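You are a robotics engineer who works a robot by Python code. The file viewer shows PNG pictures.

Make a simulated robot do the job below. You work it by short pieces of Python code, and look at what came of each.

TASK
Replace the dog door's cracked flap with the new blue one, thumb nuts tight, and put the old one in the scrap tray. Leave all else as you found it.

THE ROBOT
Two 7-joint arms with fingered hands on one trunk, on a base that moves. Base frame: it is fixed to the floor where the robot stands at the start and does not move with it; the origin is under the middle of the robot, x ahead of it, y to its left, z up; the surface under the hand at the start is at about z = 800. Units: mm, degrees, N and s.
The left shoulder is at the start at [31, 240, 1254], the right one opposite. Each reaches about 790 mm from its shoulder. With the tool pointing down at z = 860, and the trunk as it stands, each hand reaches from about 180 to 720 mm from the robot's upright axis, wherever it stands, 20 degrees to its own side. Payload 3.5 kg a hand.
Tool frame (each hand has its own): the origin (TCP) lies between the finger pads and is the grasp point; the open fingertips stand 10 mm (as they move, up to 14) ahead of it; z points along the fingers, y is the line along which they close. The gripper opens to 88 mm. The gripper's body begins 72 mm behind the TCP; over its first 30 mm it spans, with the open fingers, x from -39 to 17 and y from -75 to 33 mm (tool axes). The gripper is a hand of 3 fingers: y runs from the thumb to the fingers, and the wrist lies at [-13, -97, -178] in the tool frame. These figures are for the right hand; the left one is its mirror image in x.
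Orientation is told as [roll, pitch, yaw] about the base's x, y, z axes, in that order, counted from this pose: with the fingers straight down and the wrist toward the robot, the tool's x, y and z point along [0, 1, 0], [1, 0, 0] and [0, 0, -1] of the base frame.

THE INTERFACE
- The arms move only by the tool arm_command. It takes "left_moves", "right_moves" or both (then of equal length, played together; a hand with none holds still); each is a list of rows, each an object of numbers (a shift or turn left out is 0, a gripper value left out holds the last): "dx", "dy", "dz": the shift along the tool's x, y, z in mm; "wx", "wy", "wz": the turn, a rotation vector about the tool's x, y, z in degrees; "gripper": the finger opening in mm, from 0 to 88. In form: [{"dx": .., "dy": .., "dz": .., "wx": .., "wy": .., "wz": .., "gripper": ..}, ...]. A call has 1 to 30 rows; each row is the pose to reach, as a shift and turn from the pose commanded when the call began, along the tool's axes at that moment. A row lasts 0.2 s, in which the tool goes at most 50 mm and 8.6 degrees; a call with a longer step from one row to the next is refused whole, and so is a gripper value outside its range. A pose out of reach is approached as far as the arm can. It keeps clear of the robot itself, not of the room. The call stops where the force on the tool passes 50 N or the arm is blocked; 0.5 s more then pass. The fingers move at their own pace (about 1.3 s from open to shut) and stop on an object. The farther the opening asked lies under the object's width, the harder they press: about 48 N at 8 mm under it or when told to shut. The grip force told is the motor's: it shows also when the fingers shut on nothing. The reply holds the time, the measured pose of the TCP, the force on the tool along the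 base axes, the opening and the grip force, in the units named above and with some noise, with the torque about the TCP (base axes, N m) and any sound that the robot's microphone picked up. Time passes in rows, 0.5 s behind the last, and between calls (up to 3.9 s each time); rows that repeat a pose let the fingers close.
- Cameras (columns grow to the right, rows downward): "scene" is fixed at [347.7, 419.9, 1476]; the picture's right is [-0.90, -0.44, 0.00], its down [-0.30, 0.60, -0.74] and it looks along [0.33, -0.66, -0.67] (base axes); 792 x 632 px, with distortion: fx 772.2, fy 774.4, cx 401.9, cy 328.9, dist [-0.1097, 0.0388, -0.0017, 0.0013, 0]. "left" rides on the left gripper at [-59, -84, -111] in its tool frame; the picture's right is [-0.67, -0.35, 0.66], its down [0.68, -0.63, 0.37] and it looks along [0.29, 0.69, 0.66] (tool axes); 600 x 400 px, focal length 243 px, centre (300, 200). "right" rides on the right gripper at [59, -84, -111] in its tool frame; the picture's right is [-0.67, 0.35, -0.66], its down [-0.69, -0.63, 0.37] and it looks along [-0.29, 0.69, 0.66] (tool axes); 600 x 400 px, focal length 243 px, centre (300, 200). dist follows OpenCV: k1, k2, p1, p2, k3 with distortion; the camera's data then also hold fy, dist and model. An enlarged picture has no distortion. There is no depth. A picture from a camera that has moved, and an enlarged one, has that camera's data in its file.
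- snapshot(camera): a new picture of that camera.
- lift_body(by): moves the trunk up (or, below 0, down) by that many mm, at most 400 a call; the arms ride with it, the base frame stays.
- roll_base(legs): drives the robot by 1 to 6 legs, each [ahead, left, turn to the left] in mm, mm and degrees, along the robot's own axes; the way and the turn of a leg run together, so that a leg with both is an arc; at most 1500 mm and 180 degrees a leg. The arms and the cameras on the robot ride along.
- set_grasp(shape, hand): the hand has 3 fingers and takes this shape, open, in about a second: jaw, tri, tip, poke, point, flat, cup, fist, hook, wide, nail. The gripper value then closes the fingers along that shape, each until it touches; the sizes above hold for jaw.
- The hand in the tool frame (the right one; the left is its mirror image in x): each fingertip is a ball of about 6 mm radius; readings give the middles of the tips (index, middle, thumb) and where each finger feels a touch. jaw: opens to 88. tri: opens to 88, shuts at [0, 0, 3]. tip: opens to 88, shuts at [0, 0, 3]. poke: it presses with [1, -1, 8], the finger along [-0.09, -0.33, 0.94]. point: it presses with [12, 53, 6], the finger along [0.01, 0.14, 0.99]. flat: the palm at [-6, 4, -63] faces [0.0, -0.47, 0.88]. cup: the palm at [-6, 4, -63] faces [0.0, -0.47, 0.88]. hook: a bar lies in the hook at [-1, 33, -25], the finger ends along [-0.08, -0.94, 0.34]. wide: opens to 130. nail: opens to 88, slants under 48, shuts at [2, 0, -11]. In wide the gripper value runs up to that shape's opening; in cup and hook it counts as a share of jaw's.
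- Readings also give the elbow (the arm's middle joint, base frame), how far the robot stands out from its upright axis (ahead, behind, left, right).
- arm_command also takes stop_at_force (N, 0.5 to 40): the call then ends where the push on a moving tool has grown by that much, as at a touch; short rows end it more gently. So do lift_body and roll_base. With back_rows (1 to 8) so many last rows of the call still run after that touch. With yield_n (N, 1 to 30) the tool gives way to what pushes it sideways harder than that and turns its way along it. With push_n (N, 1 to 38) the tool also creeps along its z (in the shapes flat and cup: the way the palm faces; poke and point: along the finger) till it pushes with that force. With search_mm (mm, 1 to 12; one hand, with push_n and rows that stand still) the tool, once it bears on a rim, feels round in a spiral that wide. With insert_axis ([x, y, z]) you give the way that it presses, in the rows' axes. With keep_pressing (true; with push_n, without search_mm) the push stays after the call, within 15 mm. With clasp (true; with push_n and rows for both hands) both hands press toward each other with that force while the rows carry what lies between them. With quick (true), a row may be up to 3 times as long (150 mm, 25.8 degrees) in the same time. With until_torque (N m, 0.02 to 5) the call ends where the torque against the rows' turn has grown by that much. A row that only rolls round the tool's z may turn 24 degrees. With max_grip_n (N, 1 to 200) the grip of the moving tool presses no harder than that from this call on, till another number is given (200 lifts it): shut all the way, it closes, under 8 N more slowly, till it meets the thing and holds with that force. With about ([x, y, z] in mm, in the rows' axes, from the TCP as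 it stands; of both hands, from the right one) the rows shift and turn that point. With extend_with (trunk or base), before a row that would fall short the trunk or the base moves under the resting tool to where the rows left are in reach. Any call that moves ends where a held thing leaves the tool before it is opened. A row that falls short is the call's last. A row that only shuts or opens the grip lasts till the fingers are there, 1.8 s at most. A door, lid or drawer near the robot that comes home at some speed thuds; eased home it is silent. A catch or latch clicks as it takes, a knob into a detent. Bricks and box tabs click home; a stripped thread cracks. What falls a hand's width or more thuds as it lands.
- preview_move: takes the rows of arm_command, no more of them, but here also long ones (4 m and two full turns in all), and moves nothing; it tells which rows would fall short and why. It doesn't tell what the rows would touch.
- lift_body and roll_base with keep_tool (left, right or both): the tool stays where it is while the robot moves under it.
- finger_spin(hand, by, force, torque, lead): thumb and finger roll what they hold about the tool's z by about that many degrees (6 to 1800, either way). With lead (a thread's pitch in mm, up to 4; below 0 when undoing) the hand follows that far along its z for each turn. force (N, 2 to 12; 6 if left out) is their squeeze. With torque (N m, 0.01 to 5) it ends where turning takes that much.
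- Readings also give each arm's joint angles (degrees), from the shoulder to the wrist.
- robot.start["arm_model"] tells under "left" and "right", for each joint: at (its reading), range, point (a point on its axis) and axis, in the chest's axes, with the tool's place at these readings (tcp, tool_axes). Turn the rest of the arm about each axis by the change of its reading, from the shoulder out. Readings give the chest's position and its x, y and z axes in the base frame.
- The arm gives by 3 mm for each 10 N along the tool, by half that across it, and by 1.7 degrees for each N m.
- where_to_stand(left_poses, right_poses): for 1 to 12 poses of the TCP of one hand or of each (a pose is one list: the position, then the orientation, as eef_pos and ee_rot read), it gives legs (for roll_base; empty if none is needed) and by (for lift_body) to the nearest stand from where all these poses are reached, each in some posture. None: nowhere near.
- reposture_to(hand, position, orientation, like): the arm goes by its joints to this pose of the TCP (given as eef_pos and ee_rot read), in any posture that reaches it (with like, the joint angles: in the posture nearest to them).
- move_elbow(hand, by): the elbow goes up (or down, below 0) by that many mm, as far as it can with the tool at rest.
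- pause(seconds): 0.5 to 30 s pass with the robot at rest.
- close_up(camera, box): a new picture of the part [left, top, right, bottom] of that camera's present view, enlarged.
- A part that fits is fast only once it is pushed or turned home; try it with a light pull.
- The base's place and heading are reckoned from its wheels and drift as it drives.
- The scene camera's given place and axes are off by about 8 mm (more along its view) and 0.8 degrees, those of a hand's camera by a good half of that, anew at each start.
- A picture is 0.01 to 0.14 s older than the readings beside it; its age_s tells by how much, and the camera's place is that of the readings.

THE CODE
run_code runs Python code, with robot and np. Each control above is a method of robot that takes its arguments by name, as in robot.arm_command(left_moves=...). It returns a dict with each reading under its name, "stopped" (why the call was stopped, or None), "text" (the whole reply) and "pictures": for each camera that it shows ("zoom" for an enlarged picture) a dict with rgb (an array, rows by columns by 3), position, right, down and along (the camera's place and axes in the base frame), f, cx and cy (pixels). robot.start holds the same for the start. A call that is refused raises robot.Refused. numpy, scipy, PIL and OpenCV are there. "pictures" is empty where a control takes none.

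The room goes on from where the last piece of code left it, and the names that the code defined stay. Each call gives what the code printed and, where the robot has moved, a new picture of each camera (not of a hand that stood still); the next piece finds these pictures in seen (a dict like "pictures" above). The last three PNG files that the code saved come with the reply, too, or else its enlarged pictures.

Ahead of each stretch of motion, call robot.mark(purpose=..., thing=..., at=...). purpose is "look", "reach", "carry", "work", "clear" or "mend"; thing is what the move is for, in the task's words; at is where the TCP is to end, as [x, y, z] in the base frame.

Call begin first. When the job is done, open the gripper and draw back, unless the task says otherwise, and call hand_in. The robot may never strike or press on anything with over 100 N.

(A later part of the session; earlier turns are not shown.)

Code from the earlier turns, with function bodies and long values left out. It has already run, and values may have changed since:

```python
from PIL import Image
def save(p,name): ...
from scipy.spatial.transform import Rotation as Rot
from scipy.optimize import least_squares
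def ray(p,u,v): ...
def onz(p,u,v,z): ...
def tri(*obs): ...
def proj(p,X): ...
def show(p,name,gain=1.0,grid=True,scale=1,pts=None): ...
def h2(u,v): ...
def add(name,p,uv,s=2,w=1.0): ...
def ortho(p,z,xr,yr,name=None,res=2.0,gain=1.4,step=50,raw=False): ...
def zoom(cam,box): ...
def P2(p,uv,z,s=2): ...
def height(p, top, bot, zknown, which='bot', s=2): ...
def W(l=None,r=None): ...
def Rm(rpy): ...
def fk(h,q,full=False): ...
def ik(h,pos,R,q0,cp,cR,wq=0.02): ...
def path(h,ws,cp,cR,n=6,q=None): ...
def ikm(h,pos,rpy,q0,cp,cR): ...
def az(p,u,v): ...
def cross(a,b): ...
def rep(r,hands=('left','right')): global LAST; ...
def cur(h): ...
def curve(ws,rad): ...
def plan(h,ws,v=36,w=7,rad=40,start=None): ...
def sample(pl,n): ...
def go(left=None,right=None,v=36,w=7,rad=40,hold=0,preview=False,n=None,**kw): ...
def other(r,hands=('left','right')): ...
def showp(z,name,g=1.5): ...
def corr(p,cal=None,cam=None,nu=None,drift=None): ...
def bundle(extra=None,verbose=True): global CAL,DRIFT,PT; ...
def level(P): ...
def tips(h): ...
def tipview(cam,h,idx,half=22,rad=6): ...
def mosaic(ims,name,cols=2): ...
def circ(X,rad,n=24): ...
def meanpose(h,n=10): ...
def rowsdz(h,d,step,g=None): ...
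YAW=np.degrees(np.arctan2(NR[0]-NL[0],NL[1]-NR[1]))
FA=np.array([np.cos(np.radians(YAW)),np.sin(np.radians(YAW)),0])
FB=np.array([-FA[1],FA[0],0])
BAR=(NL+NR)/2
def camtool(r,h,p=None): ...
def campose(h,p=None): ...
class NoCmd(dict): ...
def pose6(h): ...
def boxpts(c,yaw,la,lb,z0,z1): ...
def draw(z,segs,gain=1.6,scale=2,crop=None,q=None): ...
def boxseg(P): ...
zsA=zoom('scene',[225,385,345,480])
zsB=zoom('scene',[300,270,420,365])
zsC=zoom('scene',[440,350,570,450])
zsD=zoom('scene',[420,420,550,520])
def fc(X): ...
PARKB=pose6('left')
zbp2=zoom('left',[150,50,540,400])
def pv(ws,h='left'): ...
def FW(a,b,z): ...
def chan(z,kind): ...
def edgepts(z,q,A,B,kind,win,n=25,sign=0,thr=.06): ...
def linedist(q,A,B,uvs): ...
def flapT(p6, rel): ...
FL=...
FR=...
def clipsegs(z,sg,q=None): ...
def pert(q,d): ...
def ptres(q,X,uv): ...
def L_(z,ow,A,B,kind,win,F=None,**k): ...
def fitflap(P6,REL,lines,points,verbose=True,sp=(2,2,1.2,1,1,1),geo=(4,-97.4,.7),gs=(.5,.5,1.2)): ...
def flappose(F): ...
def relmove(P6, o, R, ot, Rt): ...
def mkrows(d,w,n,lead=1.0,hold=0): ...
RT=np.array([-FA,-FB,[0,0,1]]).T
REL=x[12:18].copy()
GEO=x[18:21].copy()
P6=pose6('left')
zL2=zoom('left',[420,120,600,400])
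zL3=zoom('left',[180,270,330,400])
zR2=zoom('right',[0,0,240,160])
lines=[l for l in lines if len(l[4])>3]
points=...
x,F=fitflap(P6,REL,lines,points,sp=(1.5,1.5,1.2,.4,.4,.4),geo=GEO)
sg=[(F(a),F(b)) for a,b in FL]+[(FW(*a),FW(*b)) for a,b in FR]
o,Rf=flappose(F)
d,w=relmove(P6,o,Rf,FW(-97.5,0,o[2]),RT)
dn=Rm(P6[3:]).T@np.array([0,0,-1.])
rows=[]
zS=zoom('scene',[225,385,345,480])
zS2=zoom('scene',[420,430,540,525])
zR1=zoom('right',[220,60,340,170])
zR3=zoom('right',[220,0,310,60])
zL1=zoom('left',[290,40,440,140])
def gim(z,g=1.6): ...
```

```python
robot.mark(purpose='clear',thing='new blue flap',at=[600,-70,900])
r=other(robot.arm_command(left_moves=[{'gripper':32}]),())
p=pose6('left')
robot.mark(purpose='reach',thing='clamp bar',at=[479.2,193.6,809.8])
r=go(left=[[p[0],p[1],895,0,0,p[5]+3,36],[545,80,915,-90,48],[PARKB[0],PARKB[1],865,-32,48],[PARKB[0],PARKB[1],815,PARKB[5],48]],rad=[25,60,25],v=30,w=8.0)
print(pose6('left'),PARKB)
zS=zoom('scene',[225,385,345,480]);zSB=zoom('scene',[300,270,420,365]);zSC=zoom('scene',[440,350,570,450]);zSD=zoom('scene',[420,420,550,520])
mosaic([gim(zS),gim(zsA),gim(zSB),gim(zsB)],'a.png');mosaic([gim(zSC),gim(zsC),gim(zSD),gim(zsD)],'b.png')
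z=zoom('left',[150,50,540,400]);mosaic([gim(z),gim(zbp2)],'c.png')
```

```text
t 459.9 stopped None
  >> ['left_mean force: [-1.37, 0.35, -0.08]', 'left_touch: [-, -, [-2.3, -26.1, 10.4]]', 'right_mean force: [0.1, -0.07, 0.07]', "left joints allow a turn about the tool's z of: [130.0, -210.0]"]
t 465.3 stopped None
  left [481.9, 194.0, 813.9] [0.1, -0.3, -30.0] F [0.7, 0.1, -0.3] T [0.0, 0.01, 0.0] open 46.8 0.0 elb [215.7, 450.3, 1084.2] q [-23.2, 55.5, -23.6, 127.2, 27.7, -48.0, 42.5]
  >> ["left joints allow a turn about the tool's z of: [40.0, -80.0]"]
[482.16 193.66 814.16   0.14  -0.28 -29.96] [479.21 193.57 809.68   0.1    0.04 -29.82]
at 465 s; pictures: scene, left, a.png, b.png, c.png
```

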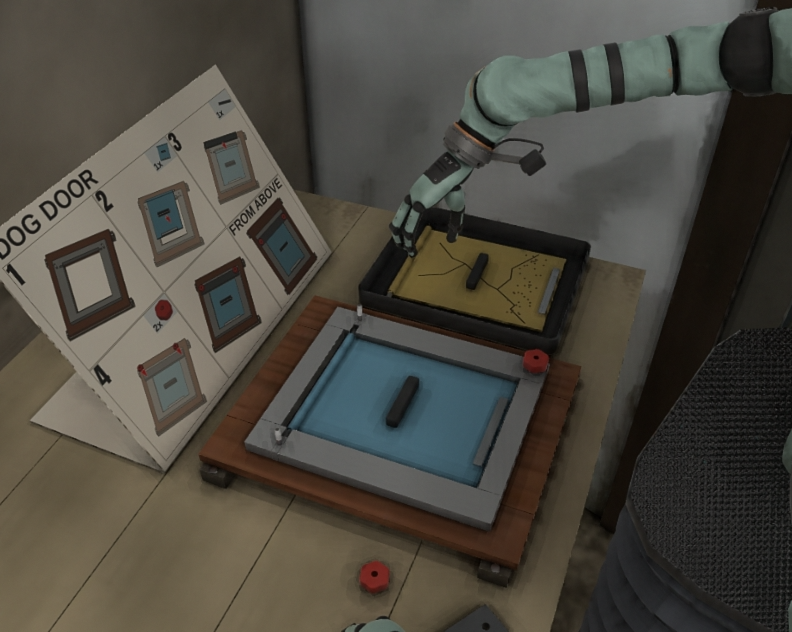

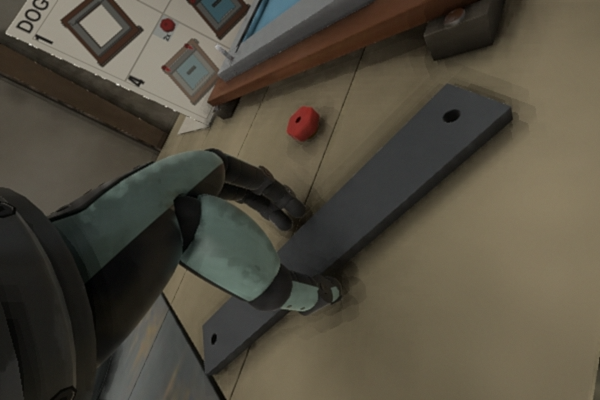

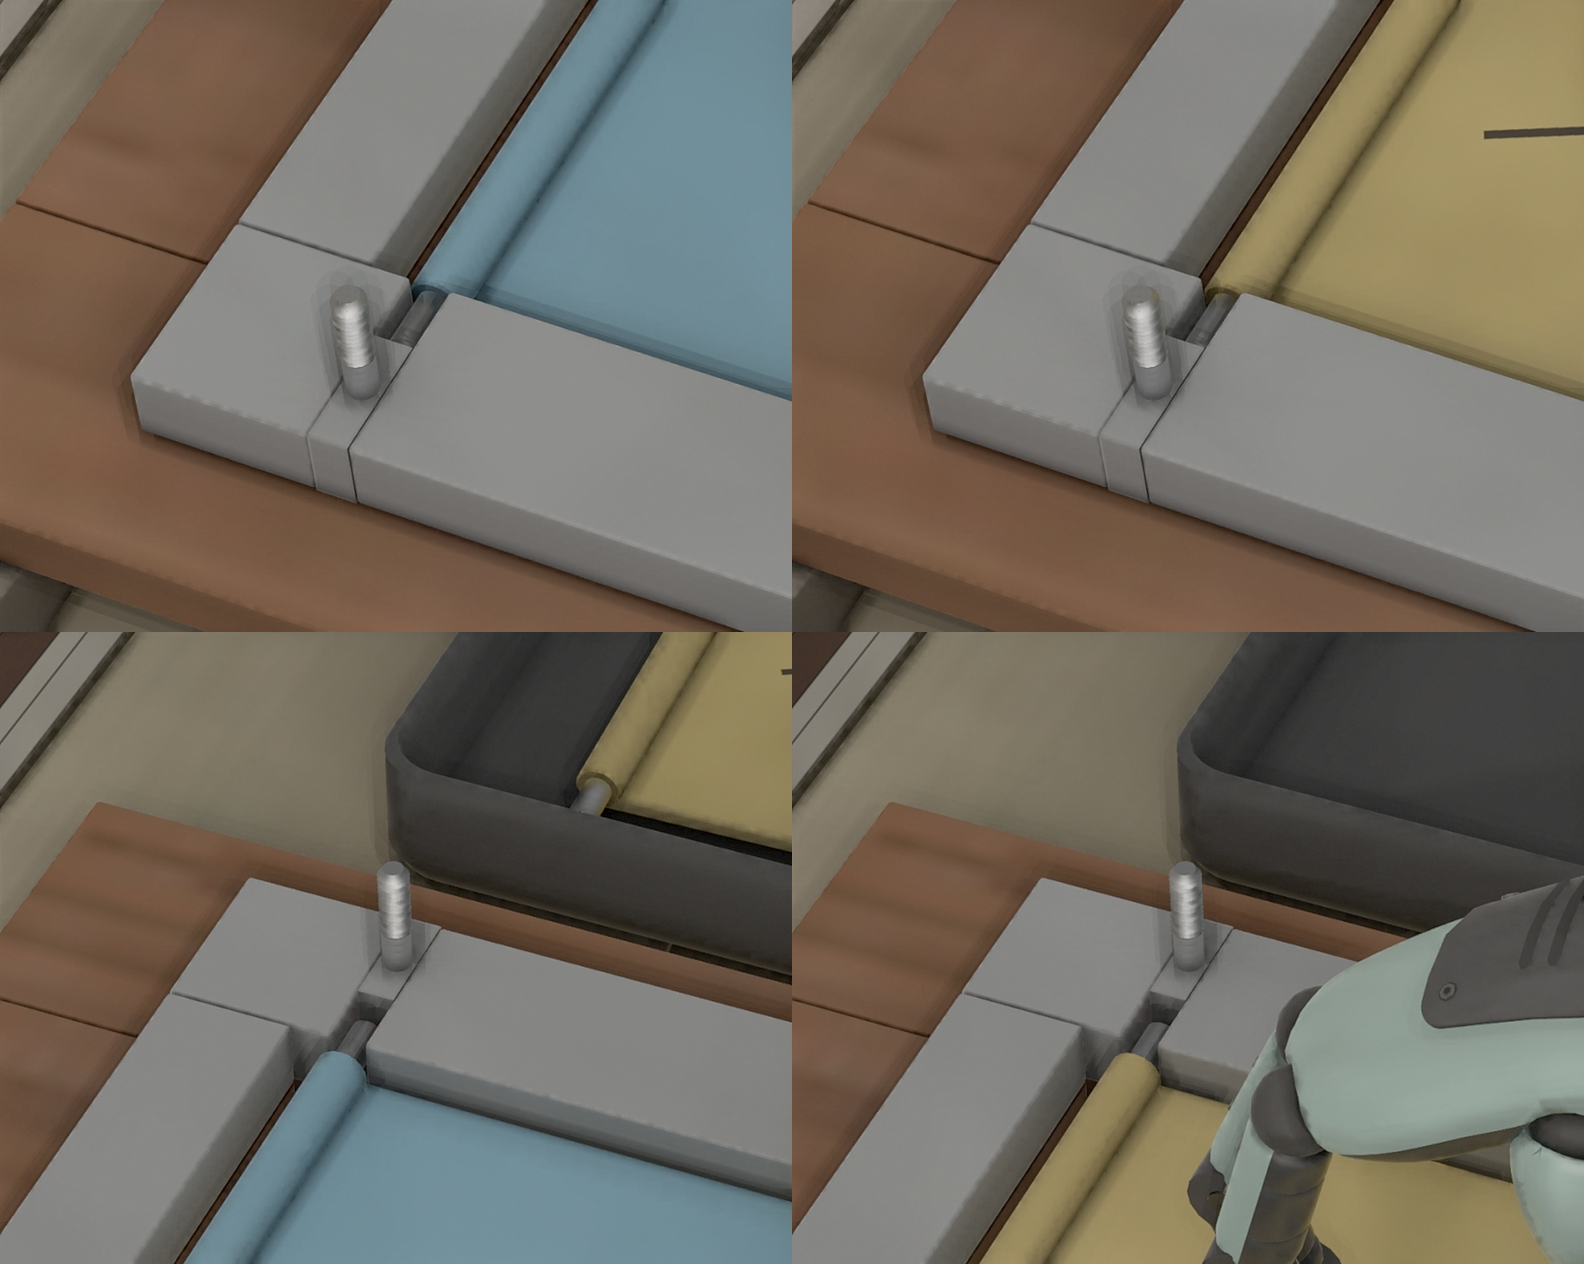

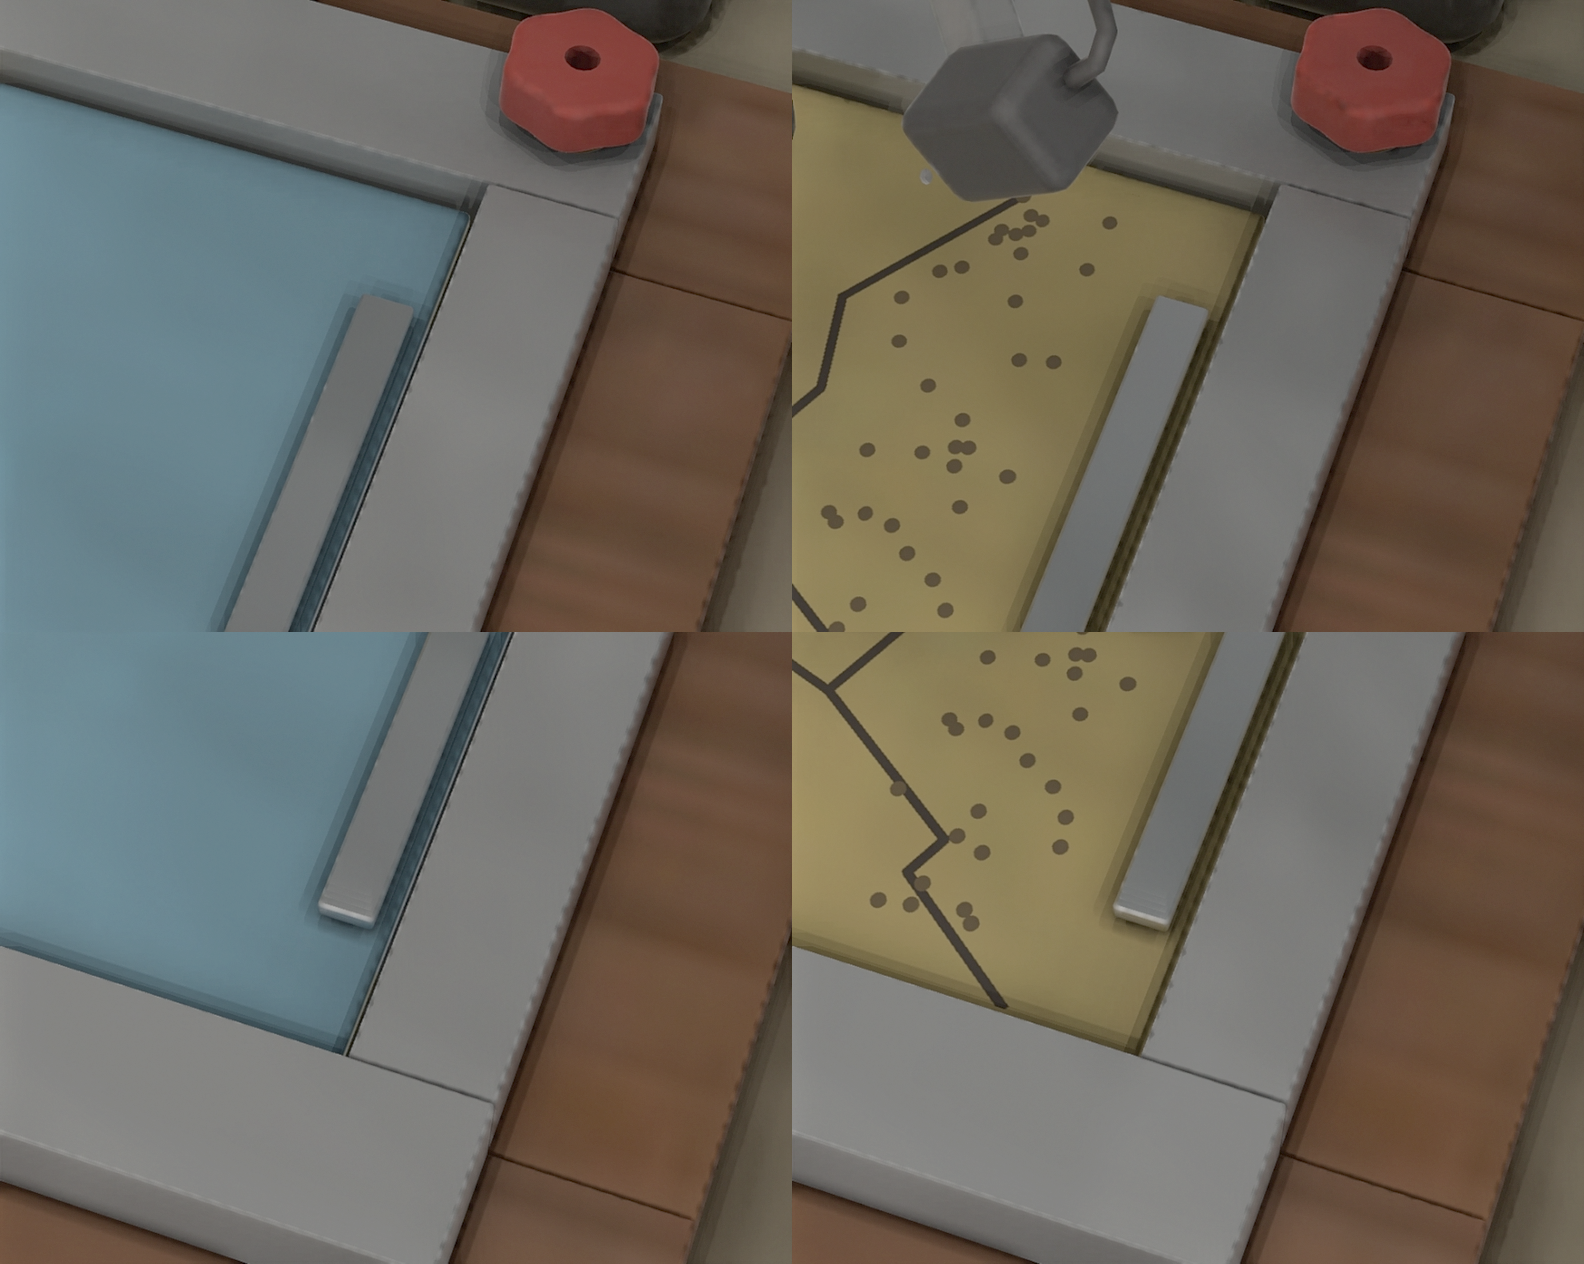

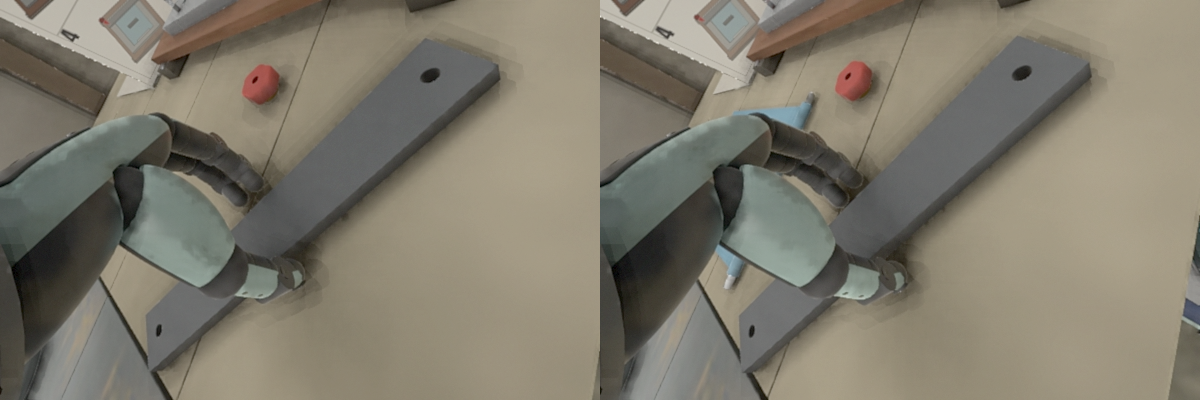

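```python
p=pose6('left');R=Rm(p[3:]);d=R.T@np.array([PARKB[0]-p[0],PARKB[1]-p[1],0]);w=np.degrees(Rot.from_matrix(R.T@Rm([0,0,PARKB[5]])).as_rotvec())
rows=[{k:round(float(s),3) for k,s in zip(('dx','dy','dz','wx','wy','wz'),np.r_[d*min(1,k_/3)+[0,0,.8*k_],w*min(1,k_/3)])} for k_ in range(1,11)]
r=other(robot.arm_command(left_moves=rows,stop_at_force=2,max_grip_n=18),('left',))
robot.mark(purpose='carry',thing='clamp bar',at=[702.2,-74.9,856.5])
r=other(robot.arm_command(left_moves=[{'dz':-.4,'gripper':20}]*5,max_grip_n=18),('left',))
p=pose6('left');print(p)
r=go(left=[[p[0],p[1],880,p[5]],[570,115,905,-18],[BAR[0]-4,BAR[1]+5,905,YAW-.4],[BAR[0],BAR[1],885,YAW-.4]],rad=[35,40,14],v=26,max_grip_n=18,hold=1)
print(pose6('left'),r['left_fingertips'])
zbR=zoom('left',[400,65,520,185]);zbL=zoom('left',[170,290,290,390]);zS=zoom('scene',[225,385,345,480]);zR1=zoom('right',[220,30,370,170])
show(zbR,'a.png',1.8,scale=2);show(zbL,'b.png',1.8,scale=2);mosaic([gim(zS),gim(zR1,1.9)],'c.png')
```

```text
t 467.5 stopped stopped in row 9 (left hand): the force on the tool changed by as much as was asked; the commanded pose now lies on the row's line, as far along as the tool got
  left [476.6, 191.9, 810.3] [-0.3, -0.1, -29.9] F [0.1, 0.2, 3.2] T [-0.04, -0.1, 0.01] open 46.6 0.1 elb [213.7, 447.7, 1084.8] q [-23.4, 55.2, -24.0, 126.8, 27.5, -47.6, 42.2]
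  >> ['left_touch: [-, [7.7, 29.0, 9.7], -]', "left joints allow a turn about the tool's z of: [40.0, -80.0]", "stopped in row 9 (left hand): the force on the tool changed by as much as was asked; the commanded pose now lies on the row's line, as far along as the tool got"]
t 469.1 stopped None
  left [476.6, 191.6, 810.8] [-0.3, 0.0, -30.0] F [0.7, -0.7, 0.0] T [-0.02, 0.0, 0.0] open 29.2 18.3 elb [210.4, 451.8, 1083.7] q [-23.3, 55.3, -24.0, 126.9, 27.7, -47.8, 42.3]
  >> ['left_mean force: [0.5, -0.13, -0.14]', 'left_touch: [[-4.9, 18.0, 3.4], [10.3, 18.3, 3.6], [-0.4, -18.0, 1.8]]', 'right_mean force: [-0.14, -0.18, -0.14]', "left joints allow a turn about the tool's z of: [40.0, -80.0]"]
[477.3  191.52 810.62  -0.3    0.   -29.93]
t 474.1 stopped None
  left [703.9, -74.9, 883.6] [0.1, 0.0, 3.7] F [-0.6, -1.3, -0.5] T [0.02, -0.01, 0.04] open 28.7 18.1 elb [455.2, 177.0, 1024.6] q [38.9, 12.9, -39.9, 84.8, 32.7, -103.7, 96.1]
  >> ['left_touch: [[-5.4, 18.3, 3.3], [9.6, 17.9, 3.4], [1.0, -17.4, 3.1]]', "left joints allow a turn about the tool's z of: [140.0, -80.0]"]
[704.21 -74.23 884.15   0.16  -0.     3.76] [[-5.6, 20.7, 3.5], [9.3, 20.3, 3.3], [1.2, -22.4, 3.4]]
at 474 s; pictures: scene, left, a.png, b.png, c.png
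```

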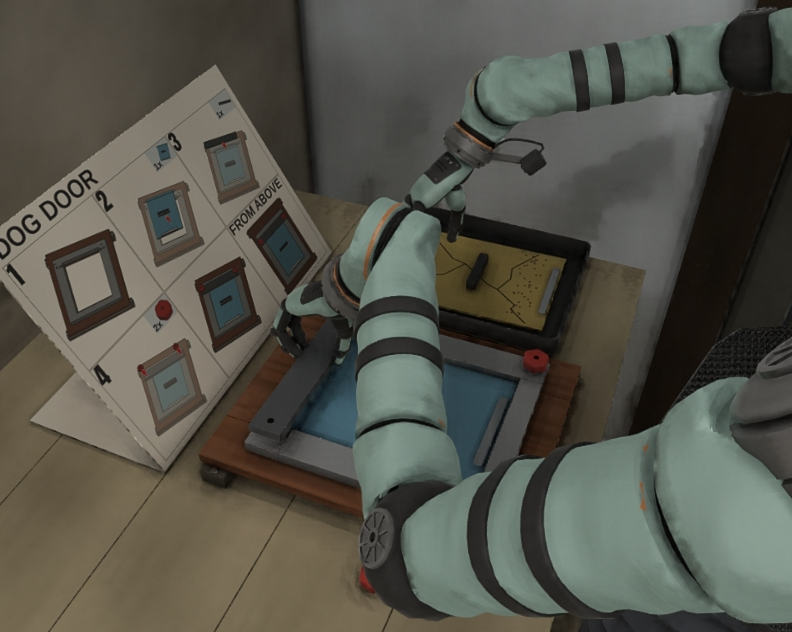

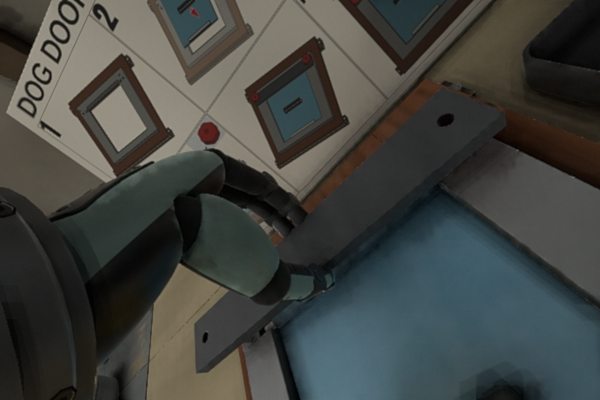

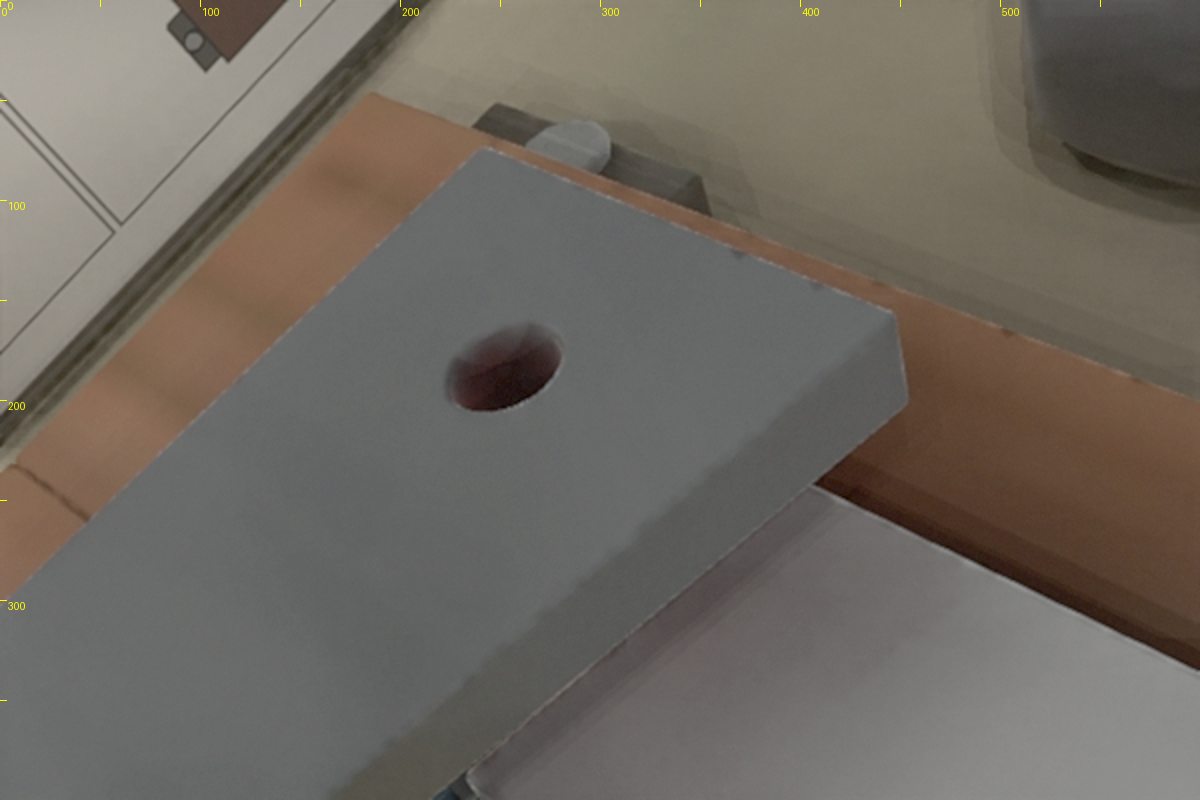

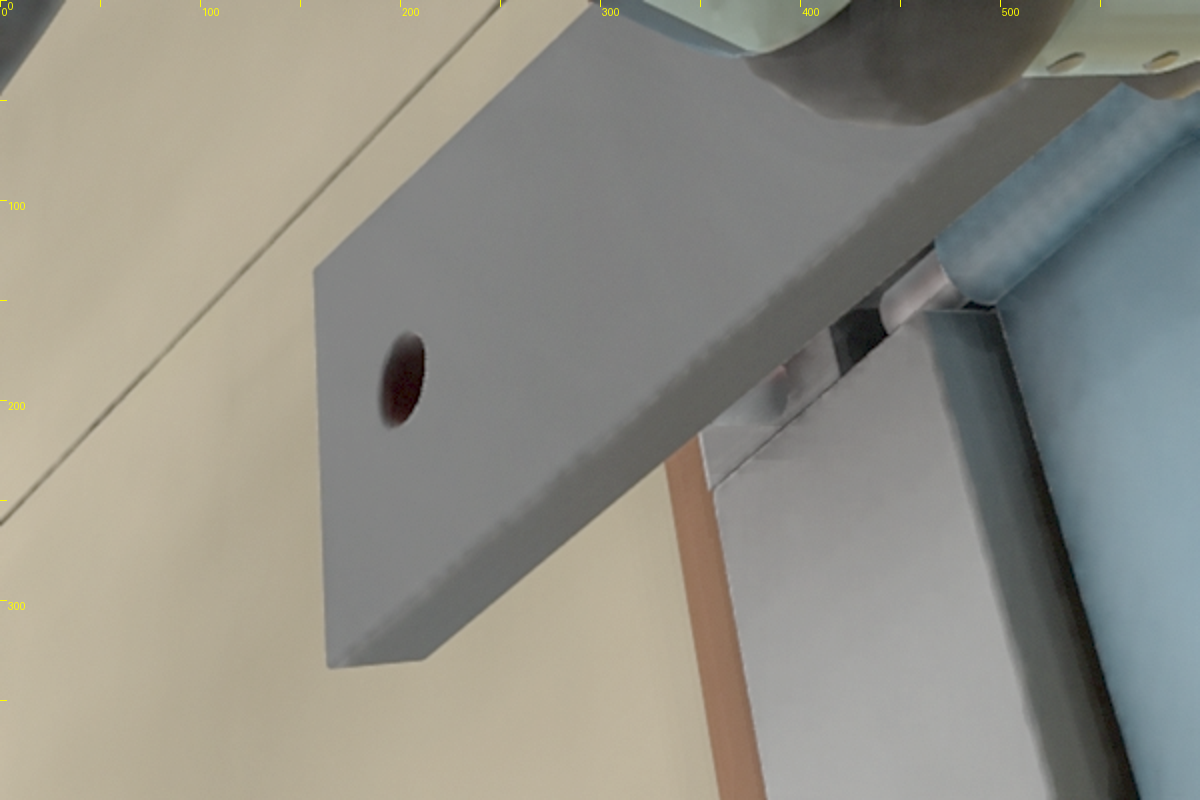

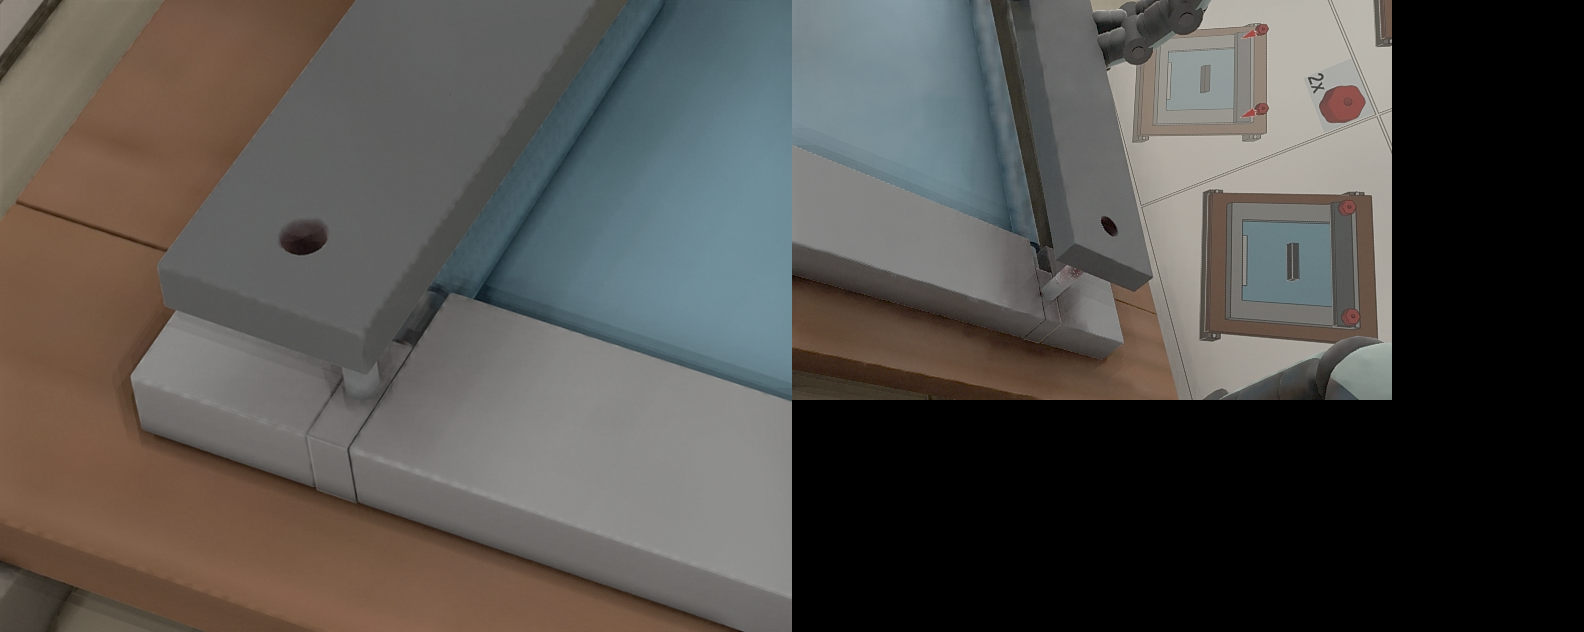

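```python
RFR=[p for p in points if p[0]['cam']=='right' and p[1]=='fr']
def fitbar(pts,lines=(),x0=None,verbose=True):
    Q={id(p[0]):corr(p[0]) for p in list(pts)+list(lines)}
    def B(x,X):
        X=np.array(X,float);hw,hl,t=x[18:21]
        if X[0]!=0: X=X*[hw,hl,t]
        else: X=X*[0,103.8,t]
        return FW(*(Rot.from_rotvec(np.radians(x[15:18])).as_matrix()@X+x[12:15]))
    def f(x,rp=False):
        D={'left':x[:6],'right':x[6:12],'scene':np.zeros(6)};r=[]
        for z,ow,X,uv,s in pts:
            e=ptres(pert(Q[id(z)],D[z['cam']]),FW(*X) if ow=='fr' else B(x,X),uv);r.append(e/s)
            if rp: print('  pt',z['cam'],ow,X,e)
        for z,ow,A,Bq,uvs in lines:
            e=linedist(pert(Q[id(z)],D[z['cam']]),FW(*A),FW(*Bq),uvs);r.append(e/.3)
            if rp: print('  line',e)
        r+=[x[:6]/[1.5,1.5,1.2,.2,.2,.2],x[6:12]/[1.5,1.5,1.2,.2,.2,.2],(x[18:21]-[17.8,117,9.3])/.5]
        return np.concatenate(r)
    s=least_squares(f,np.r_[np.zeros(12),0,0,884,0,0,0,17.8,117,9.3],loss='soft_l1',f_scale=2);x=s.x;f(x,verbose)
    print('cams',x[:12],'bar',x[12:18],'dims',x[18:])
    for n,X in (('L',(0,1,-1)),('R',(0,-1,-1))): print(n,'hole bottom',fc(B(x,X)))
    return x
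pts=RFR+[(zbL,'fr',(-3.8,115.3,847.2),h2(714,488),.4),(zbL,'fr',(-3.8,80.7,847.2),h2(921,311),.4),(zbL,'fr',(-3.8,93.8,847.2),h2(843,374),.5),(zbR,'fr',(-3.8,-80.7,847.2),h2(468,778),.4),(zbR,'fr',(80,-139.1,832.5),h2(372,92),.6),
(zbR,'b',(0,-1,0),h2(504,367),.25),(zbR,'b',(1,-1,0),h2(484,146),.4),(zbR,'b',(-1,-1,0),h2(894,313),.4),(zbR,'b',(-1,-1,-1),h2(908,402),.4),
(zbL,'b',(0,1,0),h2(402,380),.25),(zbL,'b',(1,1,0),h2(314,270),.4),(zbL,'b',(-1,1,0),h2(327,667),.4),(zbL,'b',(-1,1,-1),h2(424,659),.4),
(zS,'b',(0,1,0),(303.5,237),.25),(zS,'b',(1,1,0),(159,265),.5),(zS,'b',(-1,1,0),(364,333),.5),(zS,'b',(-1,1,-1),(371,372),.5),(zS,'b',(1,1,-1),(165,305),.5),
(zR1,'b',(0,-1,0),(317.5,225.5),.3),(zR1,'b',(-1,-1,0),(276,238),.7),(zR1,'b',(1,-1,0),(359.5,276),.5),(zR1,'b',(-1,-1,-1),(267,256),.5),(zR1,'b',(1,-1,-1),(347,291),.5)]
xb=fitbar(pts,[(zbR,'fr',(-100,-115.3,847.2),(35,-115.3,847.2),[h2(817,486),h2(1199,671)])])
```

```text
pt right fr (35.2, -115.3, 847.2) [-0.22  0.27]
  pt right fr (-3.8, -80.7, 847.2) [-0.06 -0.14]
  pt right fr (3.7, -80.7, 847.2) [-0.41 -0.09]
  pt right fr (-3.8, -115.3, 847.2) [ 0.04 -0.16]
  pt right fr (3.7, -115.3, 847.2) [-0.02 -0.17]
  pt right fr (0, -103.8, 869.8) [0.57 0.65]
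  pt left fr (-3.8, 115.3, 847.2) [-0.16  0.15]
  pt left fr (-3.8, 80.7, 847.2) [ 0.18 -0.4 ]
  pt left fr (-3.8, 93.8, 847.2) [-0.23  0.42]
  pt left fr (-3.8, -80.7, 847.2) [-0.26 -0.18]
  pt left fr (80, -139.1, 832.5) [ 0.48 -0.01]
  pt left b (0, -1, 0) [ 0.16 -0.  ]
  pt left b (1, -1, 0) [-0.25  0.16]
  pt left b (-1, -1, 0) [-0.01  0.18]
  pt left b (-1, -1, -1) [-0.09 -0.21]
  pt left b (0, 1, 0) [ 0.14 -0.04]
  pt left b (1, 1, 0) [-0.   -0.26]
  pt left b (-1, 1, 0) [0.07 0.22]
  pt left b (-1, 1, -1) [-0.21  0.16]
  pt scene b (0, 1, 0) [ 0.12 -0.01]
  pt scene b (1, 1, 0) [-0.11 -0.1 ]
  pt scene b (-1, 1, 0) [-0.21 -0.02]
  pt scene b (-1, 1, -1) [-0.37  0.06]
  pt scene b (1, 1, -1) [ 0.11 -0.18]
  pt right b (0, -1, 0) [ 0.08 -0.13]
  pt right b (-1, -1, 0) [2.36 0.82]
  pt right b (1, -1, 0) [ 0.76 -0.16]
  pt right b (-1, -1, -1) [-0.53  0.35]
  pt right b (1, -1, -1) [-1.31 -0.54]
  line [-0.04  0.04]
cams [-0.1  -0.66 -0.78 -0.    0.06 -0.   -0.47 -0.13 -0.29  0.    0.15  0.08] bar [  1.98   3.66 883.68   1.35   0.33  -0.81] dims [ 17.8  117.33   9.11]
L hole bottom [  3.4  107.64 877.01]
R hole bottom [  0.46 -99.89 872.13]
at 474 s; pictures: none, as the robot has not moved
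```

```python
RF=np.array([FA,FB,[0,0,1]]).T
P6=pose6('left');Rb=RF@Rot.from_rotvec(np.radians(xb[15:18])).as_matrix()
ob=FW(*xb[12:15])+Rb@[0,0,-9.1]
d,w=relmove(P6,ob,Rb,FW(0,0,ob[2]),RF);print(d,w)
dn=Rm(P6[3:]).T@np.array([0,0,-1.])
rows=[]
for t,zd in [(.4,0),(.8,.5),(1,1.2),(1,2.2),(1,3.2),(1,4.2),(1,5.2),(1,6.2),(1,7.5),(1,9)]:
    v=d*t+dn*zd;rows.append({k:round(float(s),3) for k,s in zip(('dx','dy','dz','wx','wy','wz'),np.r_[v,w*t])})
r=other(robot.arm_command(left_moves=rows,stop_at_force=3,max_grip_n=18),('left',))
print(pose6('left'),P6)
zbR=zoom('left',[400,65,520,185]);zbL=zoom('left',[170,290,290,390]);zS=zoom('scene',[225,385,345,480]);zR1=zoom('right',[220,30,370,170])
mosaic([gim(zS),gim(zR1,1.9),gim(zbL,1.8),gim(zbR,1.8)],'c.png')
```

```text
[-3.66 -1.91 -0.09] [-0.34 -1.34 -0.81]
t 476.3 stopped None
  left [701.0, -78.1, 874.0] [-1.0, -0.4, 4.8] F [0.8, -1.5, 0.4] T [0.04, 0.02, 0.01] open 28.7 18.1 elb [454.7, 175.8, 1026.8] q [38.2, 12.6, -40.6, 84.2, 30.9, -101.7, 97.2]
  >> ['left_touch: [[-4.9, 18.8, 2.5], [10.1, 18.3, 3.1], [0.0, -18.1, 3.2]]', "left joints allow a turn about the tool's z of: [140.0, -80.0]"]
[702.24 -78.06 875.    -0.98  -0.44   4.72] [704.21 -74.23 884.15   0.16  -0.     3.76]
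at 476 s; pictures: scene, left, c.png
```

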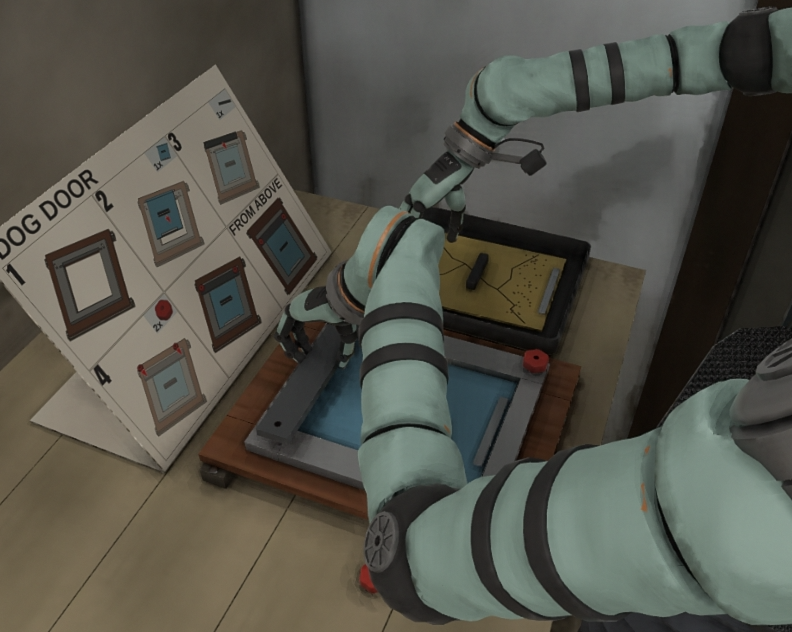

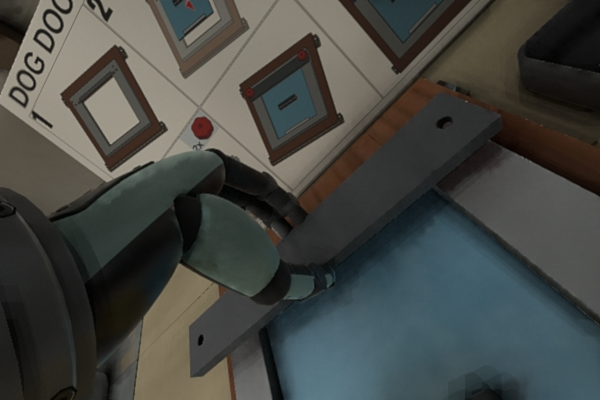

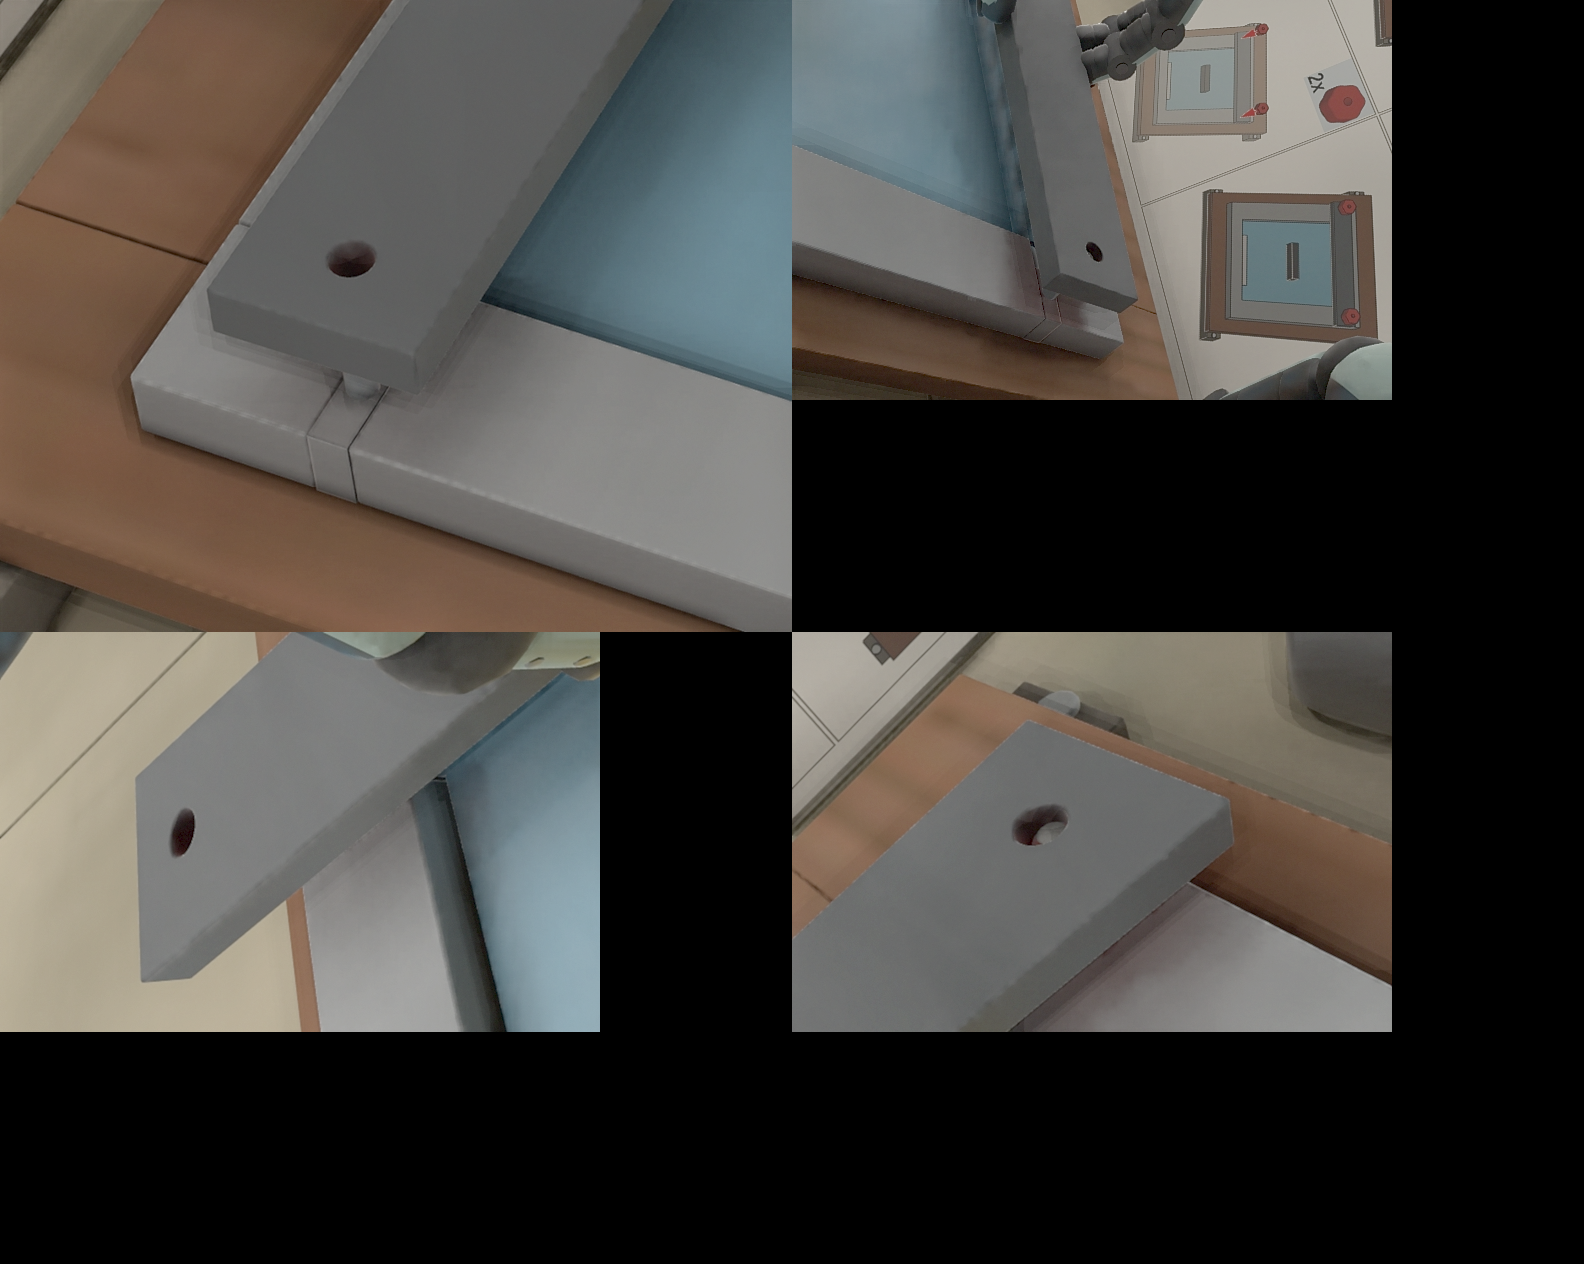

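```python
pts=RFR+[(zbL,'fr',(-3.8,80.7,847.2),(410,167),3),(zbR,'fr',(80,-139.1,832.5),(171,42),.6),
(zbR,'b',(0,-1,0),(248,192.5),.25),(zbR,'b',(1,-1,0),(236,88),.4),(zbR,'b',(-1,-1,0),(436.5,168),.4),(zbR,'b',(-1,-1,-1),(443,213),.4),
(zbL,'b',(0,1,0),(182,200),.25),(zbL,'b',(1,1,0),(135.5,146),.4),(zbL,'b',(-1,1,0),(141,349),.4),(zbL,'b',(-1,1,-1),(191,345),.4),
(zS,'b',(0,1,0),(351,258),.25),(zS,'b',(1,1,0),(208,289),.5),(zS,'b',(-1,1,0),(413,353),.5),(zS,'b',(-1,1,-1),(419,392),.5),(zS,'b',(1,1,-1),(214,330),.5),
(zR1,'b',(0,-1,0),(302.5,251),.3),(zR1,'b',(1,-1,0),(345,298),.5)]
xb=fitbar(pts,[(zbR,'fr',(-100,-115.3,847.2),(35,-115.3,847.2),[(398,249),(599,353)]),(zbL,'fr',(-100,115.3,847.2),(35,115.3,847.2),[(303,255),(319,398)])],verbose=True)
for zz_ in (878,879,880): print(fc(onz(corr(zS),351,258,zz_)))
print('stud in scene',fc(P2(zsA,(696,592),869.8)),fc(P2(zsB,(787,473),869.8)))
show(zS,'a.png',1.8,scale=2,pts=proj(corr(zS),[FW(0,103.8,z) for z in (847.2,869.8,879)]))
```

```text
pt right fr (35.2, -115.3, 847.2) [-0.25  0.22]
  pt right fr (-3.8, -80.7, 847.2) [-0.08 -0.14]
  pt right fr (3.7, -80.7, 847.2) [-0.44 -0.1 ]
  pt right fr (-3.8, -115.3, 847.2) [ 0.03 -0.18]
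  pt right fr (3.7, -115.3, 847.2) [-0.03 -0.2 ]
  pt right fr (0, -103.8, 869.8) [0.55 0.64]
  pt left fr (-3.8, 80.7, 847.2) [-0.64 -3.8 ]
  pt left fr (80, -139.1, 832.5) [ 0.02 -0.04]
  pt left b (0, -1, 0) [0.17 0.04]
  pt left b (1, -1, 0) [0.   0.16]
  pt left b (-1, -1, 0) [-0.04  0.05]
  pt left b (-1, -1, -1) [-0.24 -0.2 ]
  pt left b (0, 1, 0) [0.07 0.04]
  pt left b (1, 1, 0) [-0.02 -0.22]
  pt left b (-1, 1, 0) [-0.06  0.05]
  pt left b (-1, 1, -1) [-0.06  0.05]
  pt scene b (0, 1, 0) [0.03 0.06]
  pt scene b (1, 1, 0) [-0.07 -0.13]
  pt scene b (-1, 1, 0) [ 0.04 -0.22]
  pt scene b (-1, 1, -1) [-0.11  0.16]
  pt scene b (1, 1, -1) [ 0.02 -0.05]
  pt right b (0, -1, 0) [ 0.01 -0.07]
  pt right b (1, -1, 0) [0.3  0.07]
  line [ 0.04 -0.04]
  line [ 0.24 -0.15]
cams [-1.01  0.08 -0.49  0.14  0.05 -0.02 -0.69 -0.19 -0.16  0.    0.15  0.04] bar [ -0.34   0.4  875.68   2.31   0.06   1.  ] dims [ 17.65 117.36   9.54]
L hole bottom [ -2.16 104.48 870.33]
R hole bottom [   1.45 -102.92  861.98]
[ -1.15 102.72 878.  ]
[ -1.65 103.43 879.  ]
[ -2.16 104.14 880.  ]
stud in scene [ -0.21 103.89 869.8 ] [  -0.04 -104.16  869.8 ]
at 476 s; pictures: a.png
```

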